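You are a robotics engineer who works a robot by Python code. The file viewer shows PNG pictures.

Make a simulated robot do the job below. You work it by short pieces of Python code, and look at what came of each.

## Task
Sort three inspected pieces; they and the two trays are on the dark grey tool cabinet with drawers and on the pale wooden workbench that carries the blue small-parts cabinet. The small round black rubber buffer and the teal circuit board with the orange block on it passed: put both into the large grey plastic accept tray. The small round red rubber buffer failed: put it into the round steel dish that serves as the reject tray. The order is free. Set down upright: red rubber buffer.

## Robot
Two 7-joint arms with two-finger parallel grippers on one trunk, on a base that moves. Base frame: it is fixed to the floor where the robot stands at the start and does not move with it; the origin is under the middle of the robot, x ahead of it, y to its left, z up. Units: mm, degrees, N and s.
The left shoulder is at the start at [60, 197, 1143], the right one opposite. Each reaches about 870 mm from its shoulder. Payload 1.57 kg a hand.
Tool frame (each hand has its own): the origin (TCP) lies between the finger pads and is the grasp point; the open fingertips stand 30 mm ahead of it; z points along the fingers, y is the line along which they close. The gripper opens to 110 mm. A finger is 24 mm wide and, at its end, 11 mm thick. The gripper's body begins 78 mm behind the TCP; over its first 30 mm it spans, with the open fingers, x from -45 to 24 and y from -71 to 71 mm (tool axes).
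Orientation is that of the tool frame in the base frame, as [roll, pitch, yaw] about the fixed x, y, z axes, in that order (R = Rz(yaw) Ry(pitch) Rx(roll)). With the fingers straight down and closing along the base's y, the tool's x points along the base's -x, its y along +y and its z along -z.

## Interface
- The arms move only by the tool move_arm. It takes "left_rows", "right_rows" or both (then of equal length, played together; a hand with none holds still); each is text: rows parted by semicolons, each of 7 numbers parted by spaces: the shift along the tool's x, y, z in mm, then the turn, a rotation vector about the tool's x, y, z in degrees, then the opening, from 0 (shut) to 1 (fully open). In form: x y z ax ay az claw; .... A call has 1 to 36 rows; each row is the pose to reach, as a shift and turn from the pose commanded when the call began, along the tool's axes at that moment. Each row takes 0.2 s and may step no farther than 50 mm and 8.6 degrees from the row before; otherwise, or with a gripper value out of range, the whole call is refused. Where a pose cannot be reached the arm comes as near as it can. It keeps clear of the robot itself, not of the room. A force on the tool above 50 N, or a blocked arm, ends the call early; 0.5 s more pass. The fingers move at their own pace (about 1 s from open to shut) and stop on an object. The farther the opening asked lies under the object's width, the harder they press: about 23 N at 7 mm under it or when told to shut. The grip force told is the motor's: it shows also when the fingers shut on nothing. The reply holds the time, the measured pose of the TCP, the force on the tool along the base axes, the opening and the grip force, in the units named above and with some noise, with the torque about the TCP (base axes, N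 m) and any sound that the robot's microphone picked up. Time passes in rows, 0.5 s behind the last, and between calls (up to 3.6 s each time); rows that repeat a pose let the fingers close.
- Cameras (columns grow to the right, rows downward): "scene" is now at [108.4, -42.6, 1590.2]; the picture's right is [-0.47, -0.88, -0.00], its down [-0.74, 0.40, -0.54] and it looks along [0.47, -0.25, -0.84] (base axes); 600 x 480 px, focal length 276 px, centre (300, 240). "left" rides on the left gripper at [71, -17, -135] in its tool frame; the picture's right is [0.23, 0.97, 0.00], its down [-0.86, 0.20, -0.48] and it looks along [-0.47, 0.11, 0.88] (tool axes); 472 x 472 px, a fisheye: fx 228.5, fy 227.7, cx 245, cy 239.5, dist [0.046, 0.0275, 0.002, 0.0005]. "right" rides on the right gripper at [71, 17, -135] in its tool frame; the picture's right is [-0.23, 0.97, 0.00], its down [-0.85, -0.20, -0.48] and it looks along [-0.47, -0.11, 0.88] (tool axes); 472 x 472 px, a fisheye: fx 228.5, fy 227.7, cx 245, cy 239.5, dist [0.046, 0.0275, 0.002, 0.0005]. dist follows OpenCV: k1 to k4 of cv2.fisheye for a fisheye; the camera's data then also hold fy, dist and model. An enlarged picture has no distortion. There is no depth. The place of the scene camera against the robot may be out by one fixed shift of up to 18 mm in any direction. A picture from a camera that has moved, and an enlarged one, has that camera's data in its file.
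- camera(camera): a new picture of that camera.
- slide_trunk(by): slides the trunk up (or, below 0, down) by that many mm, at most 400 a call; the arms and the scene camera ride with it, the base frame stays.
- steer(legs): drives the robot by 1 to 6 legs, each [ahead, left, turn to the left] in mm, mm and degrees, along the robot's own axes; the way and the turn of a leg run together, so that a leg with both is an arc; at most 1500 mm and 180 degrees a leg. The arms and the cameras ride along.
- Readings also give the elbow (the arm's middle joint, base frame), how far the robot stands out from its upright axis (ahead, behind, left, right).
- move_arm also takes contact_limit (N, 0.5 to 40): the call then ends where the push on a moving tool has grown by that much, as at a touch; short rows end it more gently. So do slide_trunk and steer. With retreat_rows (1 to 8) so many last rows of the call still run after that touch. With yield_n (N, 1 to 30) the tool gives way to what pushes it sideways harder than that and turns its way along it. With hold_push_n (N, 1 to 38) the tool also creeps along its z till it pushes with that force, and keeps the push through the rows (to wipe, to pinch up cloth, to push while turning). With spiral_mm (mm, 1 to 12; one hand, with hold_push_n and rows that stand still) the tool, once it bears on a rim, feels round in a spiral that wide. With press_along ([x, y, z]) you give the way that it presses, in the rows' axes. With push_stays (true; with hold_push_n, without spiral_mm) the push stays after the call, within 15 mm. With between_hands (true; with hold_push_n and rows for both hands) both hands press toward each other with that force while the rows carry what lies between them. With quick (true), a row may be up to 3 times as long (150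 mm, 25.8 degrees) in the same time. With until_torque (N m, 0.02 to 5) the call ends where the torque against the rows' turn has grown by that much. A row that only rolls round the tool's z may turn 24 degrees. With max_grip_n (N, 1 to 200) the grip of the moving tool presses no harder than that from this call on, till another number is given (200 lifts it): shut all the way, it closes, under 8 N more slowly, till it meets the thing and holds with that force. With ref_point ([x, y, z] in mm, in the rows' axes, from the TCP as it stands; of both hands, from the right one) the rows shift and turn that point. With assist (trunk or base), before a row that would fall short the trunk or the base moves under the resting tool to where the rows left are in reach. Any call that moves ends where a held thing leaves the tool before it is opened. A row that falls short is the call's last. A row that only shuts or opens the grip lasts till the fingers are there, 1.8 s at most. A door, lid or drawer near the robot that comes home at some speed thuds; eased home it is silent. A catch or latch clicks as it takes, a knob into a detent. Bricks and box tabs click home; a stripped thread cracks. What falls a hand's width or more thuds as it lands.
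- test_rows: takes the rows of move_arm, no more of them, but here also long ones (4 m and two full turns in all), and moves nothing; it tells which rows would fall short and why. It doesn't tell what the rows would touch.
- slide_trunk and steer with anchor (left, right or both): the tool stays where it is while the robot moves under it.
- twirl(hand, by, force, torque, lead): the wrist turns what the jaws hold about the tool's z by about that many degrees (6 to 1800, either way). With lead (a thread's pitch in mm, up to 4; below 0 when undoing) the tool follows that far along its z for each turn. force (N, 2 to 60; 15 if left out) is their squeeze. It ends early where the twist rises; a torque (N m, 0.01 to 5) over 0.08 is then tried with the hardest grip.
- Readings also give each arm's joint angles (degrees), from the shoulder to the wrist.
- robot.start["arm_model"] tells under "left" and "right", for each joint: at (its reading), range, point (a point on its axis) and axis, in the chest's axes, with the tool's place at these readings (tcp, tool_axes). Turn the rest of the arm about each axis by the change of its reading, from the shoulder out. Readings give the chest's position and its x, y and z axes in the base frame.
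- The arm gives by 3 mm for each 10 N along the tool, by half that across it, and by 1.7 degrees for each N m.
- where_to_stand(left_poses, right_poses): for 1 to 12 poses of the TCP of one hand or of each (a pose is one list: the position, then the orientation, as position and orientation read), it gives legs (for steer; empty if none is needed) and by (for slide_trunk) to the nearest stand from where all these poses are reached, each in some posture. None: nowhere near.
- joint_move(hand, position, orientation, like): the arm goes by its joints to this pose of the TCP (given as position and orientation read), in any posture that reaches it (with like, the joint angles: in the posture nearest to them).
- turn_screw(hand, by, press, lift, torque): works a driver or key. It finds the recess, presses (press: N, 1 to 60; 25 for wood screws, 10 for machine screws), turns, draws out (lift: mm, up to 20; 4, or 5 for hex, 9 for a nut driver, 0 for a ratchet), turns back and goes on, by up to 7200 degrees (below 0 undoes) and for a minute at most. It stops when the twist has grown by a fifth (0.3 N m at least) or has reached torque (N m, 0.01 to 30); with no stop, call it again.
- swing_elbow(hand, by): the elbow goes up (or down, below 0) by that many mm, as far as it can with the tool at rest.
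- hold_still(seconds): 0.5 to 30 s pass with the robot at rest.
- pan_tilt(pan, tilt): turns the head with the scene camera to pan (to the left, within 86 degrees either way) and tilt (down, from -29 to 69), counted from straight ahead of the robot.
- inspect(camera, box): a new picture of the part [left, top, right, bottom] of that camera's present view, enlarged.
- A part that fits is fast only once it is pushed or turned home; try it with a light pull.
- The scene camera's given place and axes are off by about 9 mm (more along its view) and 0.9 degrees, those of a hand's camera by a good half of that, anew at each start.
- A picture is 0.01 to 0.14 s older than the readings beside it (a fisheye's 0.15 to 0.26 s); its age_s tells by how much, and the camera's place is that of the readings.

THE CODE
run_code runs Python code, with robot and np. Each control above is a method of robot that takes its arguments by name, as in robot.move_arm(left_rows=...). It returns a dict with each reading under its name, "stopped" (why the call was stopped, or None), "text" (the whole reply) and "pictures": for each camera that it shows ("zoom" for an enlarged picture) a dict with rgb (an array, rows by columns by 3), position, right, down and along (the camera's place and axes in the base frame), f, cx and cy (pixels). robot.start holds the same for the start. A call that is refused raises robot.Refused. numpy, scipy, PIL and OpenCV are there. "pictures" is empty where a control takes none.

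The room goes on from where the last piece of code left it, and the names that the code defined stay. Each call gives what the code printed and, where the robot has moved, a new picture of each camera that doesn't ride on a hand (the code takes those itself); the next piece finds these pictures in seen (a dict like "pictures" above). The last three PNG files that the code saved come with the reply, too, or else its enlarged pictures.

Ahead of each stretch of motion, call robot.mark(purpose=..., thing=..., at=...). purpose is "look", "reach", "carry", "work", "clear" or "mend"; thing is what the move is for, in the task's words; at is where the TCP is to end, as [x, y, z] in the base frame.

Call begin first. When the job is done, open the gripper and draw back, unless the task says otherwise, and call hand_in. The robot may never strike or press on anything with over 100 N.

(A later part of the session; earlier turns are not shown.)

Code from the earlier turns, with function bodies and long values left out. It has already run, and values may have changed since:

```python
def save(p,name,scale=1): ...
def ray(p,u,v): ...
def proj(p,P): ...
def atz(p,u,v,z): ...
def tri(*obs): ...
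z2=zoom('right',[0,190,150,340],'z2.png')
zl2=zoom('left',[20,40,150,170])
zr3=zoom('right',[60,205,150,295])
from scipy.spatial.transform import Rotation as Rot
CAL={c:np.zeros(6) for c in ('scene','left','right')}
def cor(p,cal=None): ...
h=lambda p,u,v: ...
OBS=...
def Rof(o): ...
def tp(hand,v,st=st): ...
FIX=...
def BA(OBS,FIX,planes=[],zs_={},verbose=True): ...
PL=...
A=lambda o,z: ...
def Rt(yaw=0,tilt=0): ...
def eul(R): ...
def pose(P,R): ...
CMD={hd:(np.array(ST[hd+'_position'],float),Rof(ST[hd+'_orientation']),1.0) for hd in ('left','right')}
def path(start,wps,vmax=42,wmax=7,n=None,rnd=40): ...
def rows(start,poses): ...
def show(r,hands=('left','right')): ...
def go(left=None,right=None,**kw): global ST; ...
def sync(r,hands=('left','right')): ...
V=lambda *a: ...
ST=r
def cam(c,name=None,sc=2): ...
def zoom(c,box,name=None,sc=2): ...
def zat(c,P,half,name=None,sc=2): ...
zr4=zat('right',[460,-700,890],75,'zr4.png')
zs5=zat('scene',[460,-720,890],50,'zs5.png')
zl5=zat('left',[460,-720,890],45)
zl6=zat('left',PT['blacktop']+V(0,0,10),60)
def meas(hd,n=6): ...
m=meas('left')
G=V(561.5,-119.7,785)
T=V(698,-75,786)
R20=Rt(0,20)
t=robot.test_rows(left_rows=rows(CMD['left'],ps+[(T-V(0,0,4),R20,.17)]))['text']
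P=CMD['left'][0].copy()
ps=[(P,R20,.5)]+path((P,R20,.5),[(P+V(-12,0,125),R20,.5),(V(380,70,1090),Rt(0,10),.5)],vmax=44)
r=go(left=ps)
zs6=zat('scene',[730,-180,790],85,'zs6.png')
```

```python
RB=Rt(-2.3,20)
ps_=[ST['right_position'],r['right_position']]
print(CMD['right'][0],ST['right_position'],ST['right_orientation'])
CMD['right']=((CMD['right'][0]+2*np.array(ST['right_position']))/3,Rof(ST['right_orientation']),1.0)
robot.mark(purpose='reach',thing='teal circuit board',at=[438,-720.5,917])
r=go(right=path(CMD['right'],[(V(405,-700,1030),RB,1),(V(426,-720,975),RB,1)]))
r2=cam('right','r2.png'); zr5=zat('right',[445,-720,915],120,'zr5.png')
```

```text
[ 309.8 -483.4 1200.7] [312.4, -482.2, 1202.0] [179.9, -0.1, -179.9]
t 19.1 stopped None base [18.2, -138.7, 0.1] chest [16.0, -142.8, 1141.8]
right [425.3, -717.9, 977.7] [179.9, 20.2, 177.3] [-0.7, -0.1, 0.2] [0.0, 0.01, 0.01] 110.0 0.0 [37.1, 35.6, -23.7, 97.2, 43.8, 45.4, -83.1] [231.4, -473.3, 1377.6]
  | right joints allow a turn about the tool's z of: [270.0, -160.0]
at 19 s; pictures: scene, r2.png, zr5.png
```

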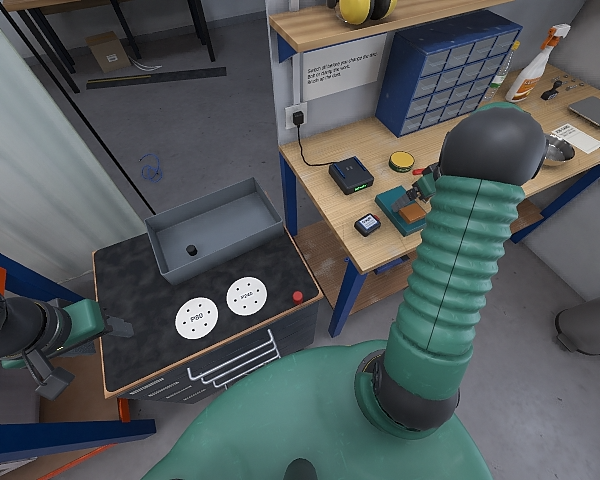

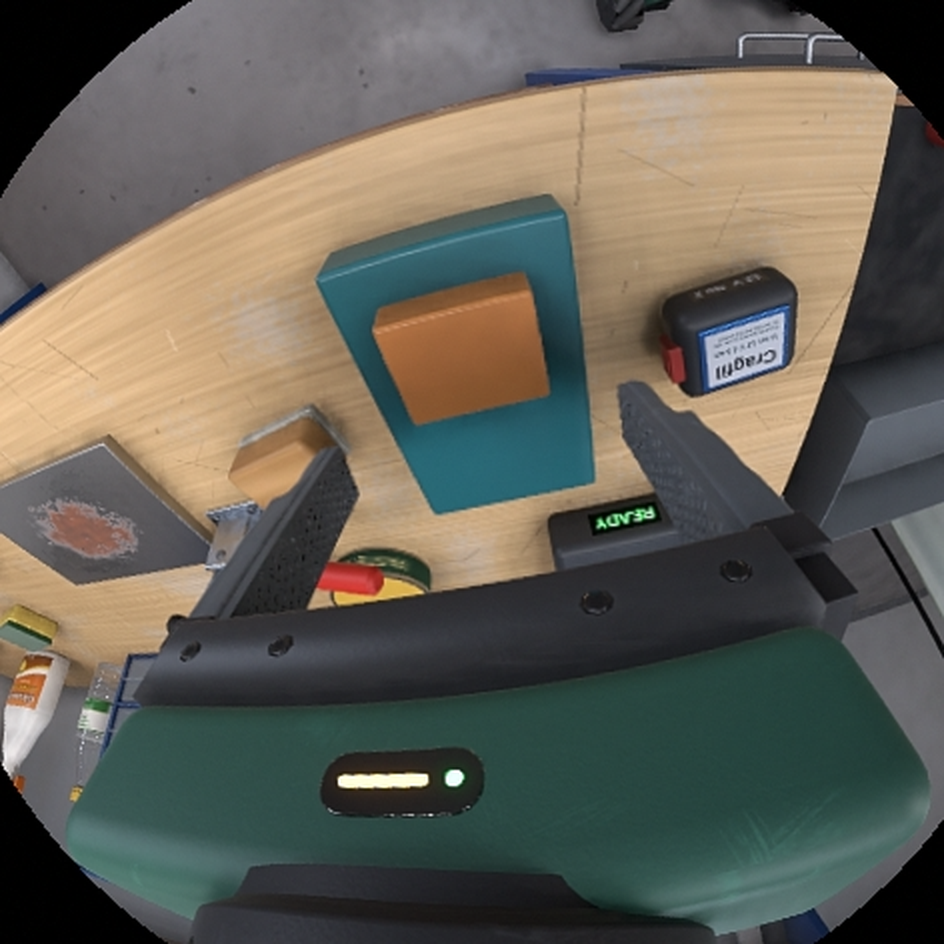

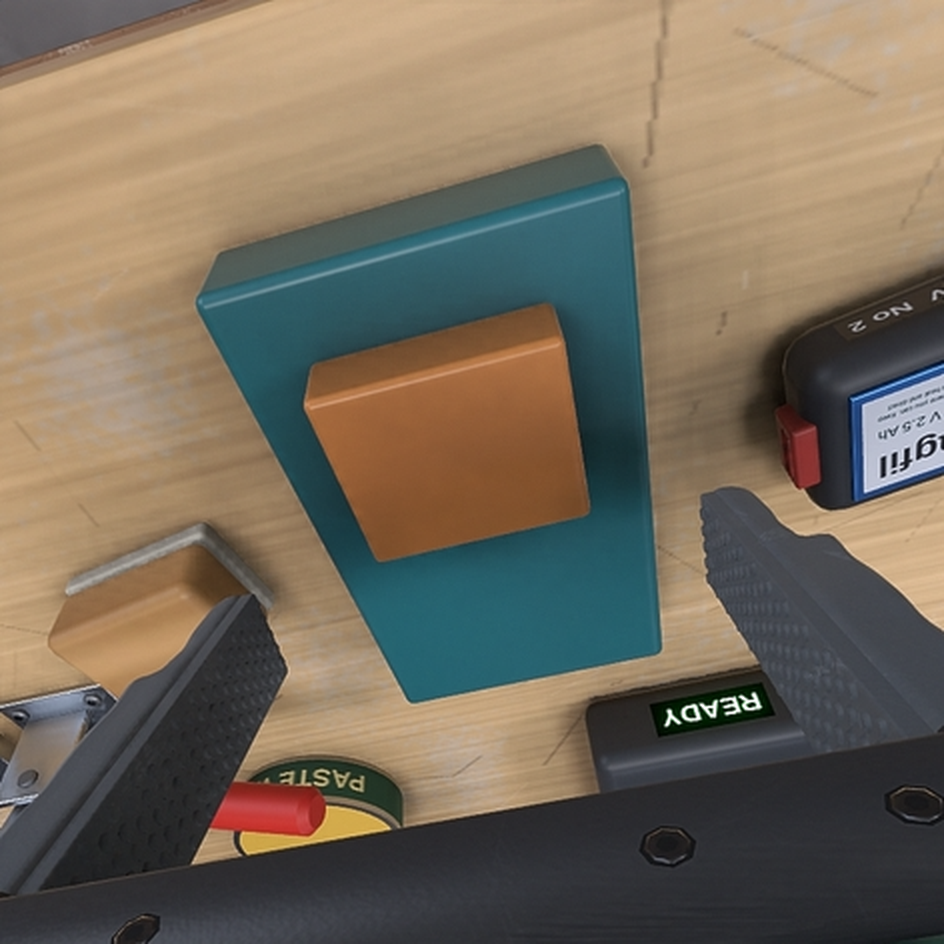

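```python
for n,a in [('brd_fl',(624,186)),('brd_fr',(200,304)),('brd_flb',(603,145)),('scratch',(646,166)),('or_fr',(307,405)),('or_fl',(562,343)),('or_br',(378,561)),('brd_bl',(660,653))]:
    OBS[n].append(h(zr5,*a))
OBS['plate'].append(h(r2,108,437))
for v,q in (([12,55,30],(701,494)),([12,-55,30],(254,594)),([-12,55,30],(707,580)),([-12,-55,30],(287,671))):
    print(v,proj(cor(zr5),tp('right',v,ST))*2,q); FIX.append((h(zr5,*q),tp('right',v,ST),1.0))
print('cam vs tcp',zr5['position'],tp('right',[71,17,-135],ST))
PT=BA(OBS,FIX,PL,verbose=False); print(CAL)
for n in PT:
    if n[:2] in('br','or','sc','re','tr','be'): print(n,PT[n],tri(*[(cor(p),u,v) for p,u,v in OBS[n]])[1])
zt=PT['brd_fl'][2]; P0=np.array(ST['right_position']); R0=Rof(ST['right_orientation'])
for q in [(629,190),(662,652),(196,302),(410,701)]:
    Q=A(h(zr5,*q),zt-0.5); print(Q,R0.T@(Q-P0))
for v in ([12,55,30],[12,-55,30]): print(proj(cor(zr5),tp('right',v,ST))*2)
zs7=zoom('scene',[500,105,600,185],'zs7.png')
```

```text
[12, 55, 30] [700.37 483.4 ] (701, 494)
[12, -55, 30] [260.55 580.58] (254, 594)
[-12, 55, 30] [709.26 575.87] (707, 580)
[-12, -55, 30] [294.67 661.24] (287, 671)
cam vs tcp [ 311.7 -695.4 1079.7] [ 312.96 -695.82 1079.91]
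{'scene': array([-0.26,  2.6 ,  8.98, -0.69, -0.3 , -0.06]), 'left': array([ 1.04,  0.29, -1.35,  0.43, -0.22, -0.83]), 'right': array([ 3.43,  0.49,  4.2 , -0.4 , -0.14, -0.18])}
redtop [ 391.89 -314.98  785.39] [0.4, 0.6, 0.5, 0.1]
benchcorner [ 339.32 -493.63  880.14] [1.0, 1.2, 0.3]
scratch [ 379.39 -655.9   880.  ] [0.2, 0.3, 0.8, 1.1, 0.4, 0.3]
brd_fl [ 372.2  -666.14  907.79] [0.9, 0.9, 0.9, 0.4, 0.4]
brd_fr [ 368.71 -763.14  907.87] [0.5, 0.8, 1.2, 0.1, 0.3]
brd_flb [ 372.14 -666.14  880.34] [0.3, 1.1, 0.3, 0.6, 0.5, 0.4]
or_fl [ 391.89 -686.32  927.02] [1.1, 0.4, 0.7, 0.5]
or_fr [ 389.27 -745.11  927.02] [0.7, 0.5, 1.5, 0.2, 0.4]
or_br [ 438.14 -747.11  926.87] [0.6, 0.8, 0.4, 0.2]
tray_fl [622.8   16.55 832.76] [1.0, 1.0]
tray_fr [ 634.17 -384.68  832.71] [0.7, 0.7]
brd_bl [ 529.3  -672.63  908.01] [0.5, 0.5, 0.3]
brd_blb [ 528.97 -673.02  880.16] [0.4, 0.4]
[ 373.7 -665.2  907.3] [75.01 50.13 47.5 ]
[ 530.2 -671.3  907.3] [-71.97  51.31 101.58]
[ 368.3 -763.9  907.3] [ 75.71 -48.72  47.07]
[ 525.4 -769.9  907.3] [-71.83 -47.4  101.36]
[699.08 491.71]
[255.13 588.63]
at 19 s; pictures: zs7.png
```

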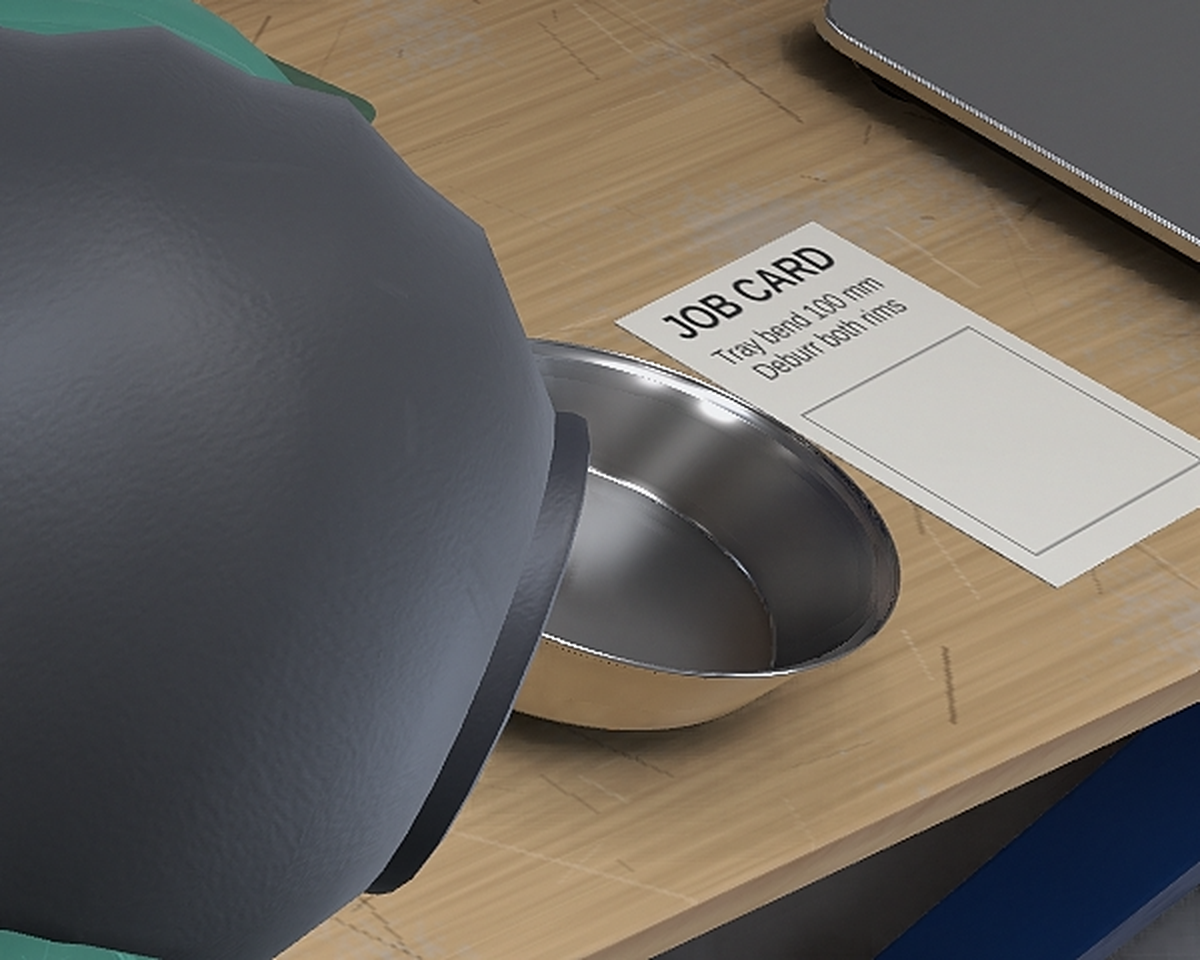

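```python
sync(ST,['right'])
G=V(438,-717.1,917)
robot.mark(purpose='reach',thing='teal circuit board',at=list(G))
ps=path(CMD['right'],[(G,RB,1)],vmax=18)
r=go(right=ps+[(G,RB,1),(G,RB,0.8)])
r3=cam('right','r3.png')
```

```text
t 21.4 stopped None base [18.2, -138.7, 0.1] chest [16.2, -142.9, 1141.8]
right [436.1, -717.8, 917.9] [-179.9, 19.7, 177.9] [-0.3, -0.1, 0.2] [-0.08, -0.08, -0.01] 99.5 23.2 [39.3, 42.8, -19.1, 96.4, 47.9, 38.9, -87.3] [250.2, -495.3, 1347.8]
  | right joints allow a turn about the tool's z of: [270.0, -160.0]
at 21 s; pictures: scene, r3.png
```

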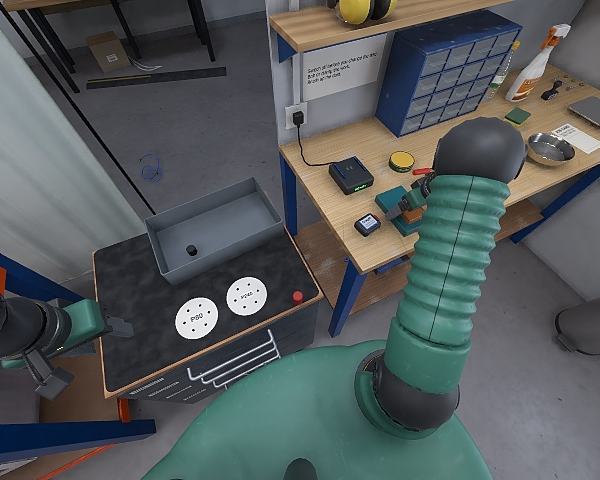

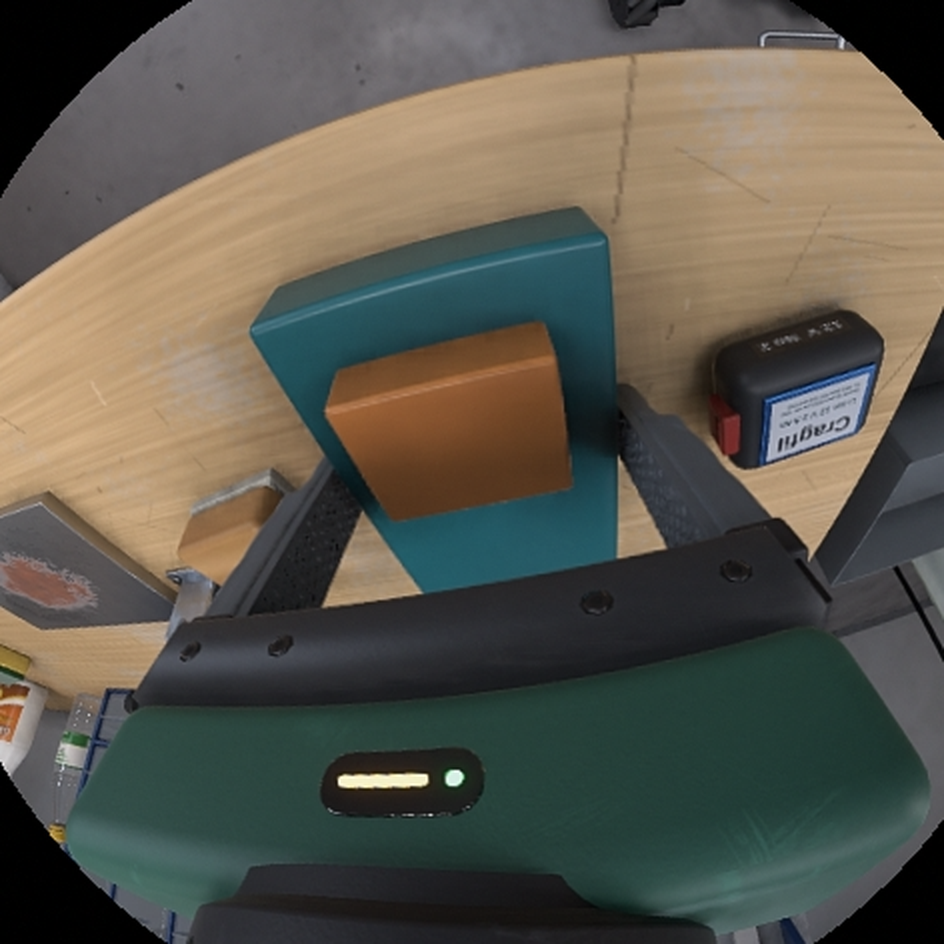

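```python
zs8=zoom('scene',[500,105,600,185],'zs8.png')
print('tray rim',[A(h(zs6,*q),833) for q in [(218,786),(1061,407),(862,98),(89,402)]])
RT=Rt(1.4,20); T=V(728,-255,790.5); c=.8
ps=path(CMD['right'],[(V(434,-715,1005),RB,c),(V(470,-520,1005),RB,c),(V(720,-262,945),RT,c),(V(728,-255,893),RT,c)],vmax=36,rnd=40)
print(np.array([p[0] for p in ps]))
t=robot.test_rows(right_rows=rows(CMD['right'],ps+[(T-V(0,0,5),RT,c)]))['text']; print(t)
if t.startswith('every'):
    robot.mark(purpose='carry',thing='teal circuit board',at=list(T))
    r=go(right=ps)
    r4=cam('right','r4.png'); zs9=zat('scene',[730,-180,790],85,'zs9.png')
```

```text
tray rim [array([623.5,  15.5, 833. ]), array([ 632.3, -383.5,  833. ]), array([ 862.3, -379.4,  833. ]), array([853.1,  22.1, 833. ])]
[[ 437.45 -716.81  929.18]
 [ 436.26 -716.19  955.27]
 [ 435.67 -711.18  985.72]
 [ 438.27 -692.68 1002.11]
 [ 443.93 -661.19 1005.  ]
 [ 450.26 -626.93 1005.  ]
 [ 456.58 -592.67 1005.  ]
 [ 462.93 -558.43 1004.99]
 [ 473.51 -526.49 1003.6 ]
 [ 491.4  -498.53  999.83]
 [ 514.92 -473.64  994.22]
 [ 538.83 -448.96  988.48]
 [ 562.75 -424.29  982.74]
 [ 586.66 -399.61  977.  ]
 [ 610.57 -374.93  971.26]
 [ 634.48 -350.26  965.52]
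 [ 658.39 -325.58  959.79]
 [ 682.3  -300.9   954.05]
 [ 704.7  -277.86  946.  ]
 [ 720.07 -262.37  927.27]
 [ 726.16 -256.61  904.95]
 [ 728.   -255.    893.  ]]
every row is in reach
t 26.9 stopped None base [18.2, -138.7, 0.1] chest [17.5, -140.6, 1140.7]
right [722.6, -253.7, 892.5] [179.8, 19.9, -178.2] [-1.1, -1.2, -0.8] [-0.02, 0.01, -0.03] 99.5 23.0 [-20.6, 63.8, -25.0, 61.3, 29.7, 40.1, -9.0] [354.8, -250.0, 1251.7]
  | right joints allow a turn about the tool's z of: [70.0, -200.0]
at 27 s; pictures: scene, zs8.png, r4.png, zs9.png
```

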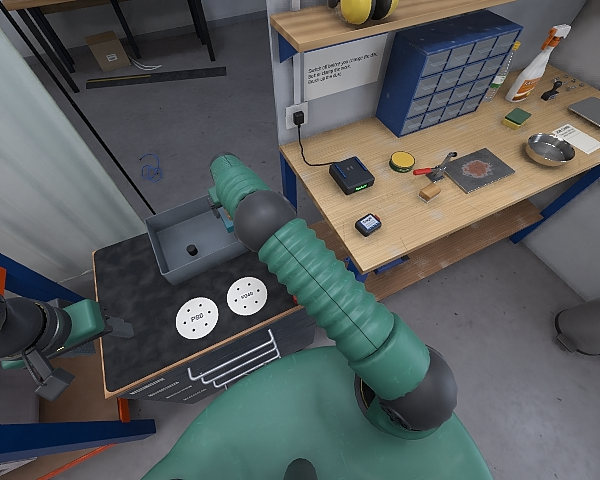

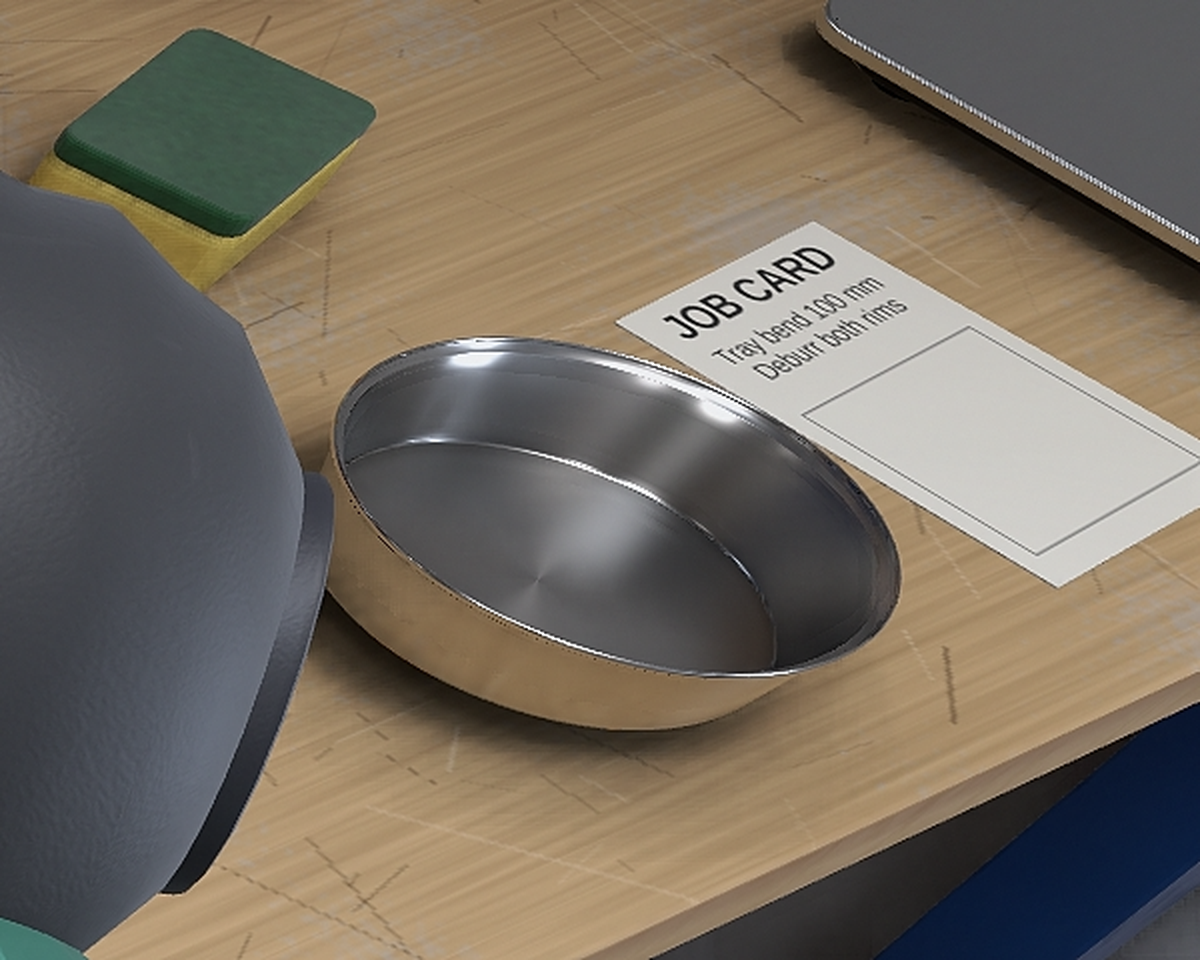

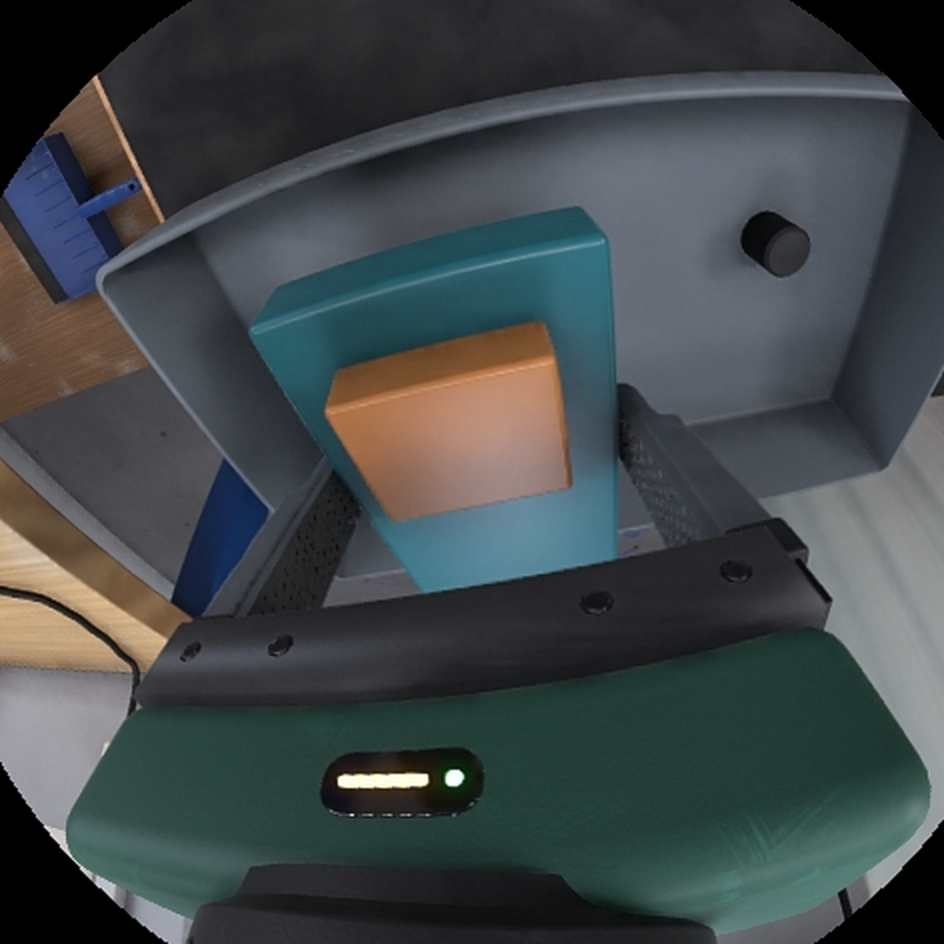

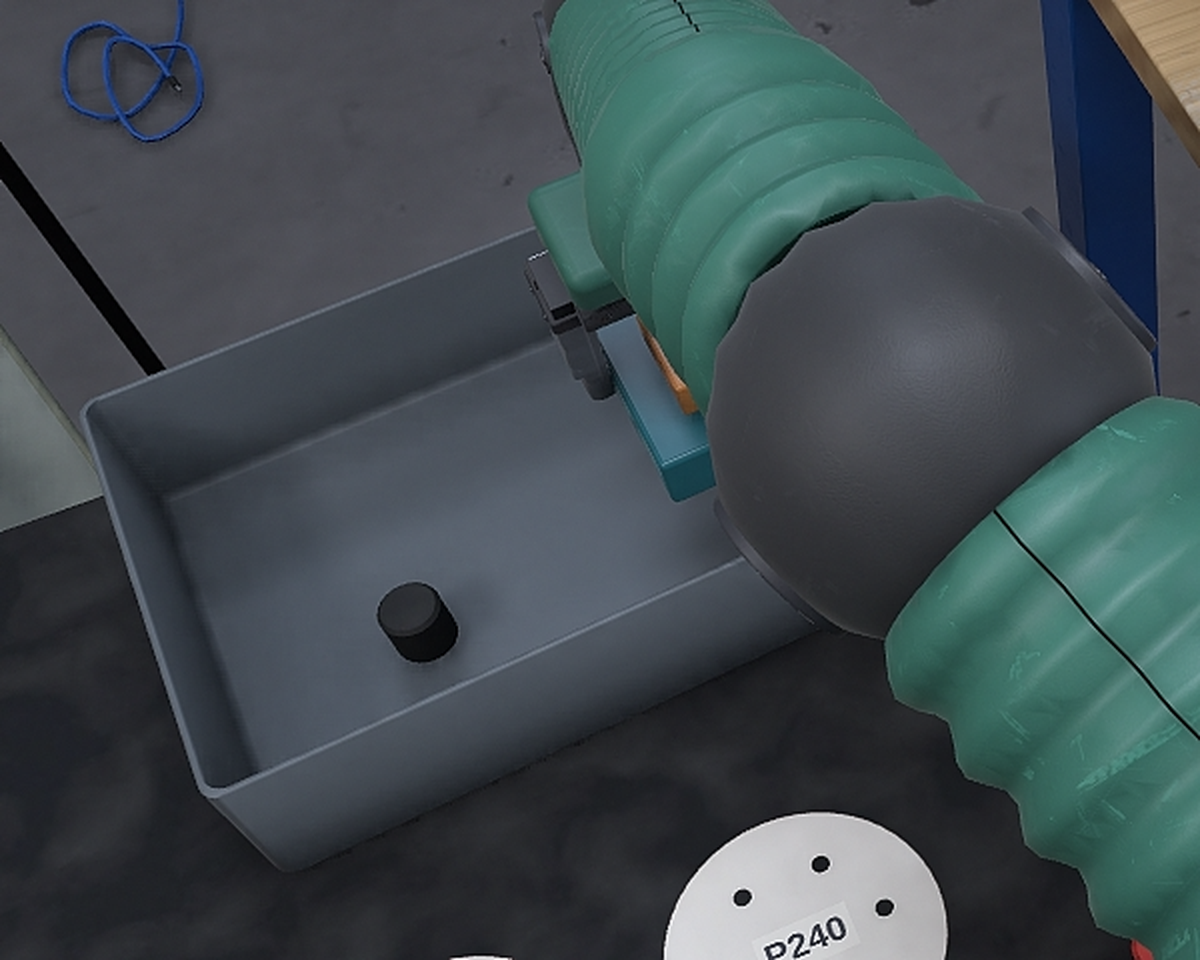

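```python
print('rim',A(h(r4,400,135),833),A(h(r4,103,277),833),A(h(r4,885,468),833))
CMD['right']=(V(723.5,-254,892.5),RT,c)
T=V(727,-254,790.5)
robot.mark(purpose='carry',thing='teal circuit board',at=list(T))
r=go(right=path(CMD['right'],[(T+V(0,0,9),RT,c)],vmax=28))
if not r['stopped']:
    r=go(right=[(T+V(0,0,dz),RT,c) for dz in (5,2,0,-2,-4,-5.5)],contact_limit=3)
r5=cam('right','r5.png')
```

```text
rim [ 627.3 -257.2  833. ] [ 635.2 -384.5  833. ] [856.1  20.5 833. ]
t 28.6 stopped None base [18.2, -138.7, 0.1] chest [17.5, -140.6, 1140.7]
right [726.6, -253.3, 797.4] [179.8, 19.9, -178.2] [0.1, 0.0, -0.4] [-0.03, 0.03, 0.03] 99.5 23.2 [-18.3, 75.9, -22.0, 54.5, 30.5, 33.8, -8.5] [371.7, -253.3, 1185.8]
  | right joints allow a turn about the tool's z of: [110.0, -200.0]
t 29.8 stopped stopped in row 4 (right hand): the force on the tool changed by as much as was asked; the commanded pose now lies on the row's line, as far along as the tool got base [18.2, -138.7, 0.1] chest [17.4, -140.5, 1140.7]
right [727.5, -253.3, 791.0] [-179.9, 19.9, -178.0] [0.3, 0.1, -1.0] [-0.03, 0.0, -0.01] 99.5 22.9 [-18.1, 77.0, -22.0, 53.6, 30.4, 33.8, -8.3] [371.2, -255.2, 1178.7]
  | right joints allow a turn about the tool's z of: [130.0, -200.0]
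  | stopped in row 4 (right hand): the force on the tool changed by as much as was asked; the commanded pose now lies on the row's line, as far along as the tool got
at 30 s; pictures: scene, r5.png
```

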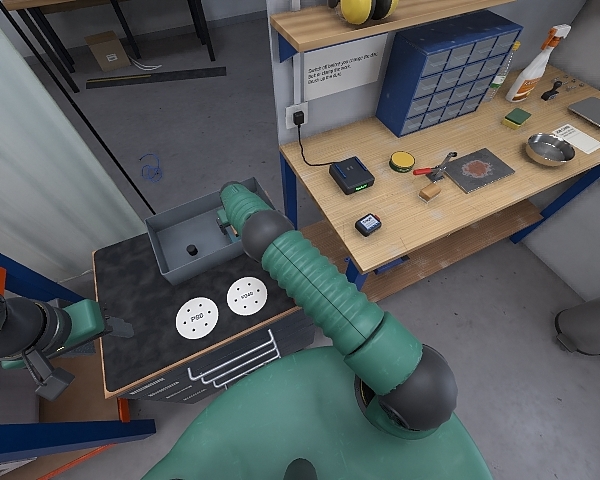

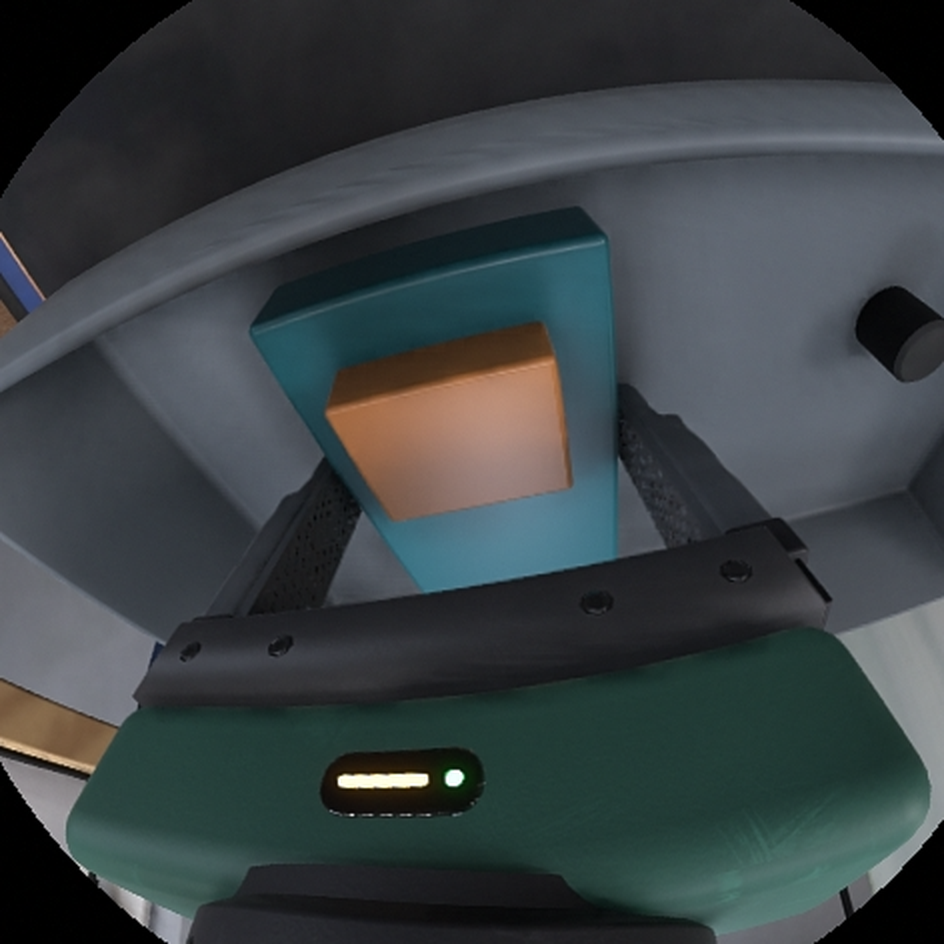

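```python
P,Rn,_=CMD['right']; RV=Rt(0,0); Q=PT['redtop']
up=[(P,Rn,1)]+path((P,Rn,1),[(P+V(-14,0,112),Rn,1)],vmax=36)
on=path(up[-1],[(V(640,-266,915),Rt(1,16),.9),(V(Q[0]+15,Q[1],895),RV,.55),(V(Q[0],Q[1],845),RV,.55)],vmax=42)
t=robot.test_rows(right_rows=rows(CMD['right'],up+on+[(V(Q[0],Q[1],784),RV,.55)]))['text']; print(t)
if t.startswith('every'):
    robot.mark(purpose='clear',thing='teal circuit board',at=list(up[-1][0]))
    r=go(right=up)
    if not r['stopped']:
        robot.mark(purpose='reach',thing='red rubber buffer',at=[Q[0],Q[1],785])
        r=go(right=on)
    r6=cam('right','r6.png'); zr6=zat('right',Q+V(0,0,5),70,'zr6.png'); zs10=zat('scene',[730,-180,790],85,'zs10.png')
```

```text
every row is in reach
t 31.8 stopped None base [18.2, -138.7, 0.1] chest [17.2, -140.5, 1140.7]
right [712.4, -254.1, 904.1] [-180.0, 19.9, -178.0] [-0.1, 0.3, 0.1] [-0.01, -0.02, 0.0] 110.1 0.2 [-20.9, 60.1, -23.6, 66.0, 27.4, 38.7, -8.6] [347.6, -250.7, 1268.5]
  | right joints allow a turn about the tool's z of: [70.0, -200.0]
t 34.6 stopped None base [18.2, -138.7, 0.1] chest [16.9, -140.8, 1141.1]
right [390.8, -315.0, 847.9] [179.9, -0.2, 179.9] [0.1, -0.1, -0.4] [-0.06, 0.03, -0.01] 60.7 0.1 [-18.1, 34.7, -15.2, 131.5, 31.0, 17.1, -24.2] [272.4, -283.8, 1378.6]
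  | right joints allow a turn about the tool's z of: [50.0, -240.0]
at 35 s; pictures: scene, r6.png, zr6.png, zs10.png
```

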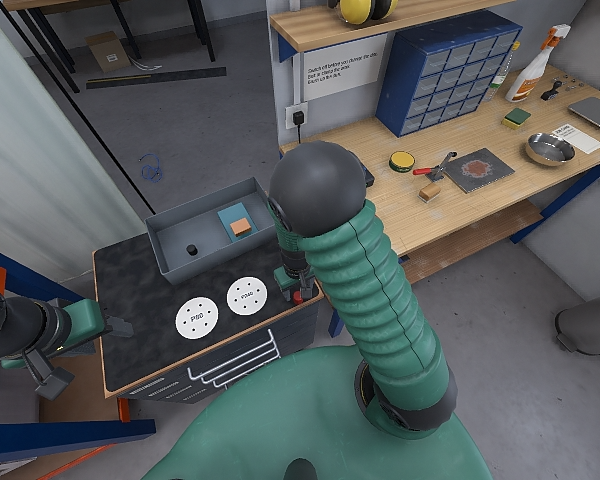

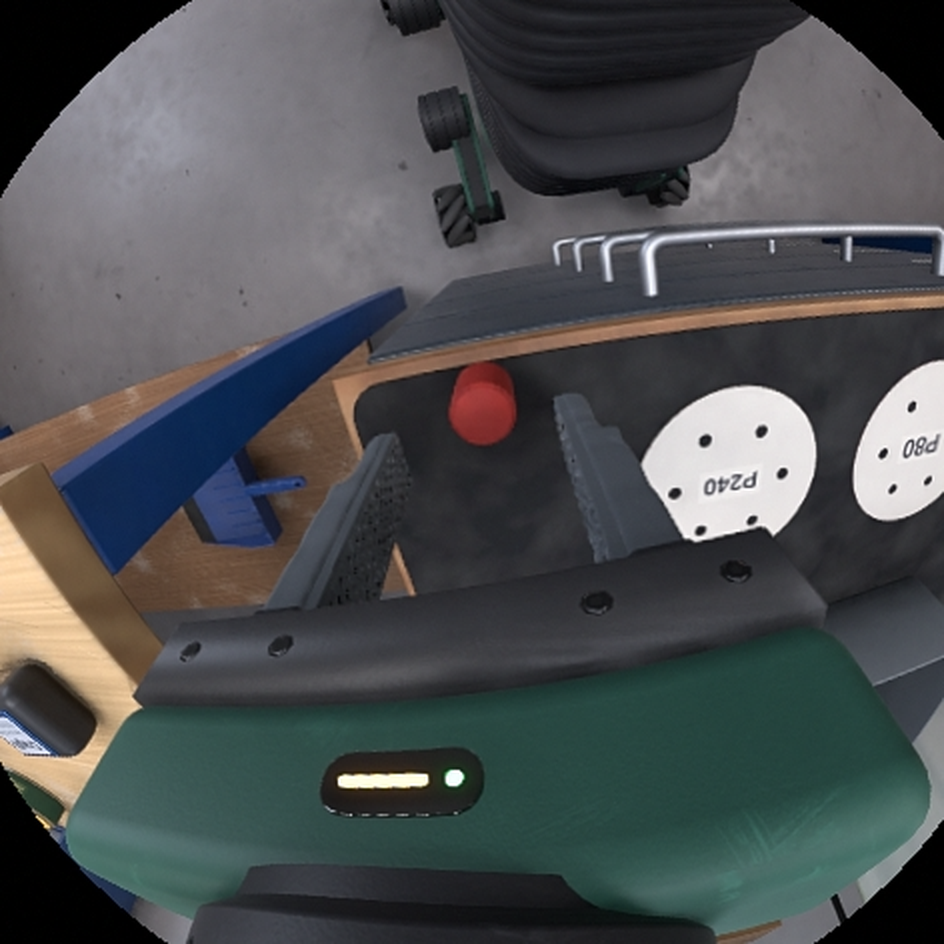

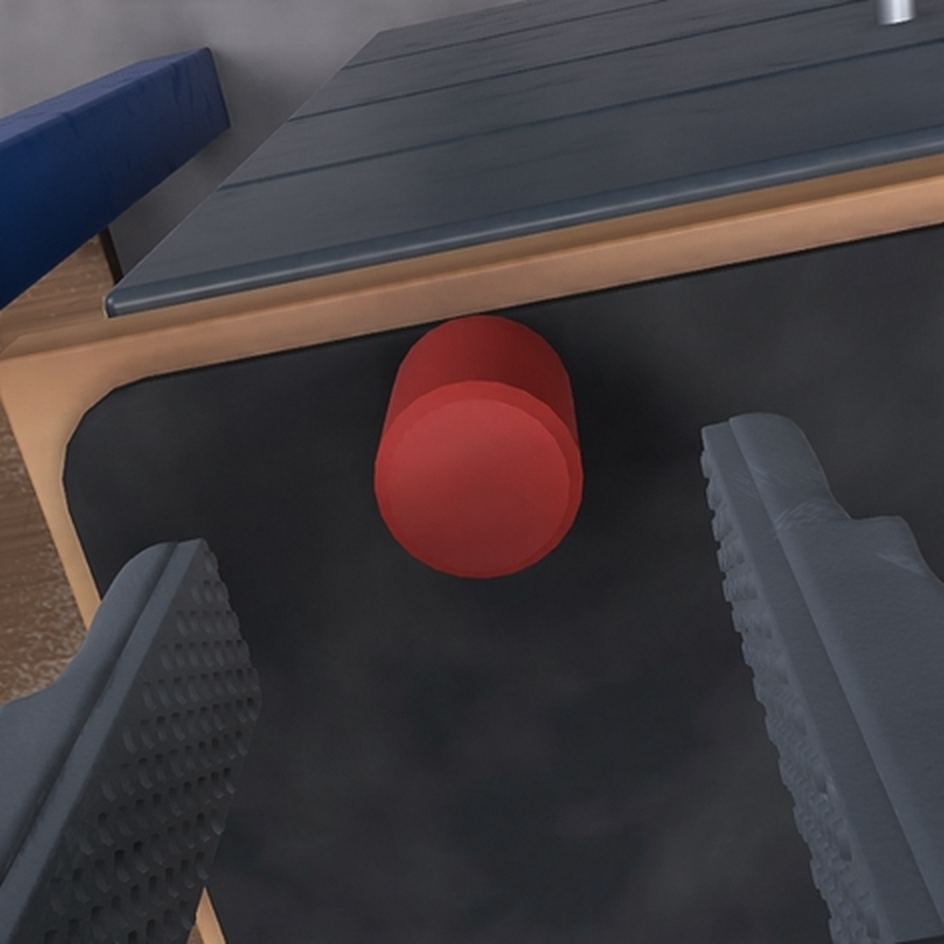

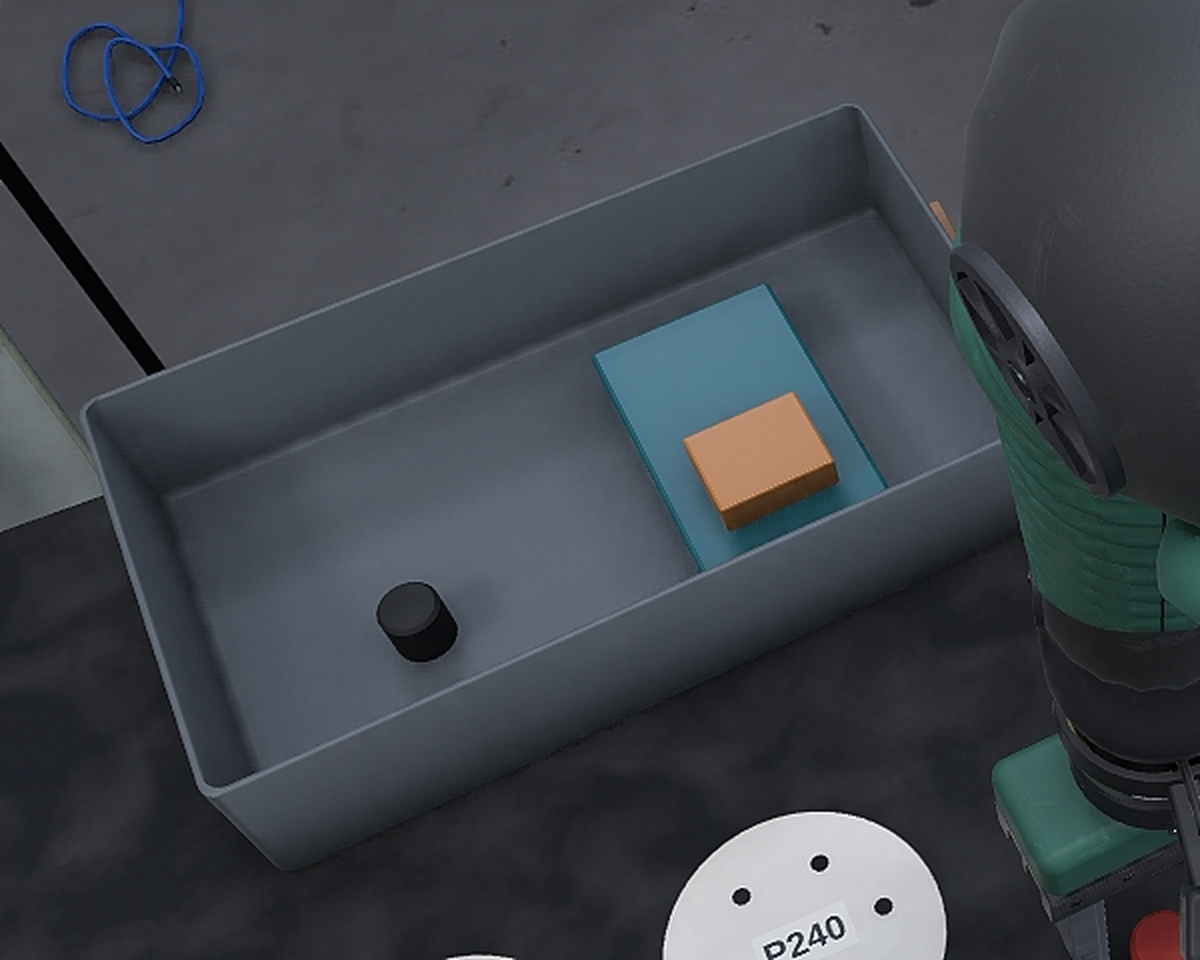

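```python
for z in (779,782,785): print(A(h(zr6,478,487),z),np.linalg.norm(A(h(zr6,375,479),z-1.5)-A(h(zr6,582,479),z-1.5)))
print('foot',A(h(zr6,483,315),749))
Q=A(h(zr6,478,487),783)
sync(ST,['right']); CMD['right']=(CMD['right'][0]+V(0.3,0,-0.8),CMD['right'][1],.55)
G=V(Q[0],Q[1],785)
assert np.linalg.norm(G[:2]-PT['redtop'][:2])<6
robot.mark(purpose='reach',thing='red rubber buffer',at=list(G))
r=go(right=path(CMD['right'],[(G,RV,.55)],vmax=22)+[(G,RV,.55),(G,RV,.17)])
zgrip=r['right_position'][2]
r7=cam('right'); zr7=zat('right',G-V(0,0,15),70,'zr7.png')
print('dish floor',A(h(zs8,537,583),882))
for z in (915,920,925,930):
    Pq=np.array([A(h(zs8,*q),z)[:2] for q in [(332,430),(500,336),(700,378),(900,575),(770,677),(560,642),(400,555)]])
    s=np.linalg.lstsq(np.c_[2*Pq,np.ones(len(Pq))],(Pq**2).sum(1),rcond=None)[0]; print(z,s[:2],np.sqrt(s[2]+s[0]**2+s[1]**2))
s2=cam('scene','s2.png')
print('bin',A((s2,556,343),10),A((s2,575,352),10),'leg',A((s2,513,243),0),'edge',A((s2,599,160),880),A((s2,362,270),880))
print('wheel',A(h(r6,460,246),60),'legfoot',A(h(r6,402,287),0),r['stands out'])
```

```text
[ 395.  -315.8  779. ] 30.903236076501727
[ 393.9 -315.5  782. ] 30.393584849438227
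[ 392.8 -315.2  785. ] 30.004166377355048
foot [ 377.6 -311.3  749. ]
t 37.2 stopped None base [18.2, -138.7, 0.1] chest [17.1, -140.7, 1141.1]
right [394.1, -315.4, 784.5] [-179.8, -0.1, 179.9] [0.9, 0.9, 1.4] [0.04, -0.06, -0.04] 28.5 22.6 [-10.1, 46.1, -6.3, 127.6, 34.0, 7.7, -27.8] [321.1, -297.0, 1330.5]
  | right joints allow a turn about the tool's z of: [120.0, -240.0]
dish floor [  415.1 -1355.9   882. ]
915 [  415.22 -1351.97] 76.12397725110681
920 [  413.01 -1343.23] 75.55694187832756
925 [  410.87 -1334.48] 74.98477967821935
930 [  408.69 -1325.72] 74.39865331527473
bin [ -245.7 -1552.4    10. ] [ -323.2 -1600.3    10. ] leg [  303.5 -1883.4     0. ] edge [  301.4 -1502.5   880. ] [ 342.6 -491.9  880. ]
wheel [ 307.5 -351.1   60. ] legfoot [ 358.  -492.9    0. ] [430.0, 304.0, 300.0, 301.0]
at 37 s; pictures: scene, zr7.png, s2.png
```

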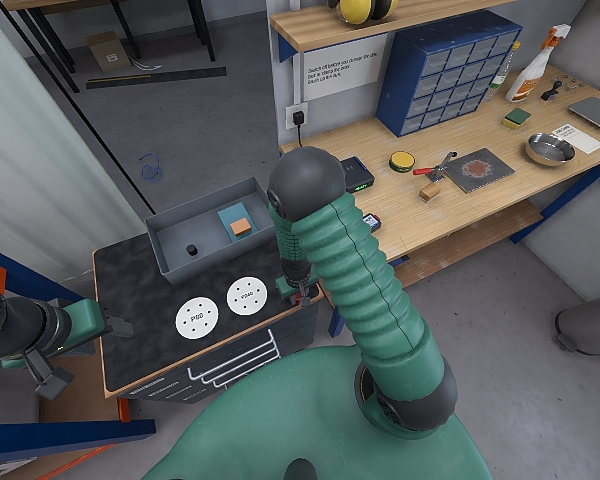

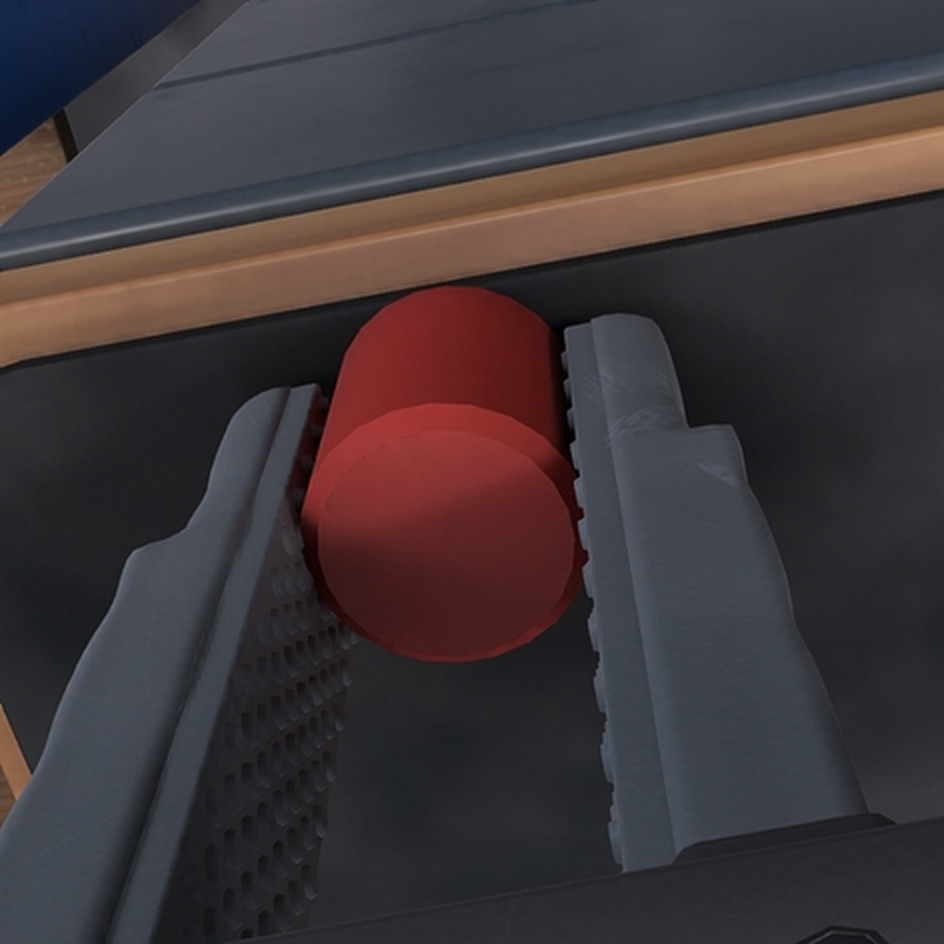

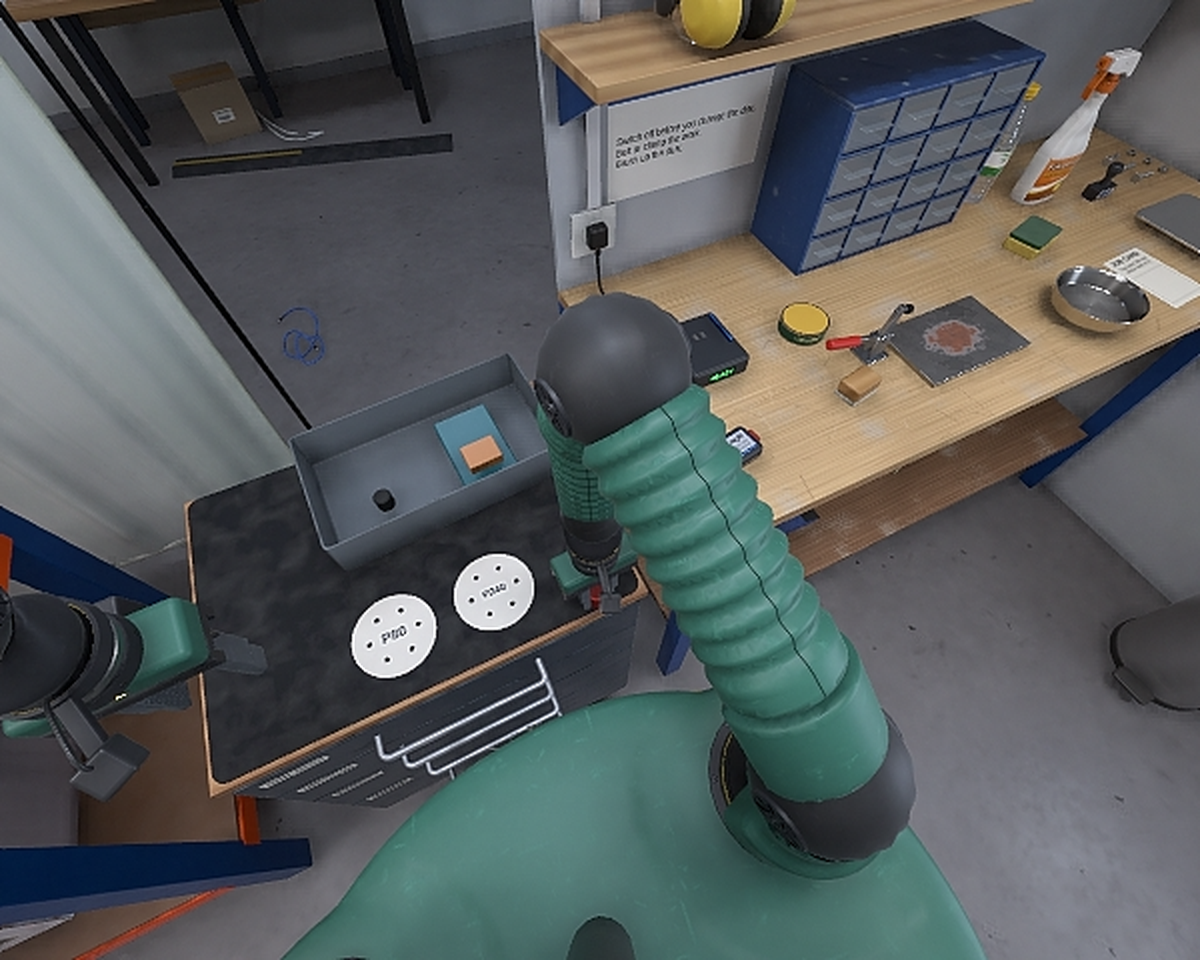

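```python
ps=path(CMD['right'],[(G+V(4,-6,165),RV,.17),(V(425,-440,1015),RV,.17),(V(465,-600,1020),RV,.17)],vmax=40,rnd=55)
t=robot.test_rows(right_rows=rows(CMD['right'],ps+[(V(475,-620,912),RV,.17)]))['text']; print(t)
if t.startswith('every'):
    robot.mark(purpose='carry',thing='red rubber buffer',at=[415,-1355,918])
    r=go(right=ps)
    if not r['stopped'] and r['right_width']>25:
        r=robot.steer(legs=[[-51,-755,0]]); ST=r; sync(r); show(r)
    r8=cam('right','r8.png'); zs11=zat('scene',[415,-1355,900],60,'zs11.png')
```

```text
every row is in reach
t 41.0 stopped None base [18.2, -138.7, 0.1] chest [18.0, -141.6, 1142.6]
right [466.1, -599.0, 1020.0] [-179.8, 0.3, 179.9] [0.4, 0.1, -0.8] [0.02, 0.01, 0.01] 28.5 22.8 [7.6, 34.0, -36.7, 92.0, 22.5, 61.2, -50.3] [265.0, -383.9, 1387.0]
  | right joints allow a turn about the tool's z of: [250.0, -180.0]
t 45.6 stopped None base [-32.5, -906.7, 0.4] chest [-30.9, -906.0, 1142.4]
left [331.4, -690.0, 1086.2] [-179.9, 10.1, -179.9] [-0.1, -0.1, 0.0] [0.0, -0.01, -0.03] 55.0 0.1 [15.6, -10.8, 10.9, 131.3, 3.9, 49.2, -7.4] [2.9, -719.1, 1452.4]
right [420.8, -1359.5, 1019.0] [-180.0, 0.1, -179.6] [0.4, -0.2, -0.4] [0.03, 0.02, -0.03] 28.5 23.4 [7.6, 34.1, -36.7, 92.0, 22.5, 61.2, -50.3] [223.7, -1148.4, 1386.2]
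at 46 s; pictures: scene, r8.png, zs11.png
```

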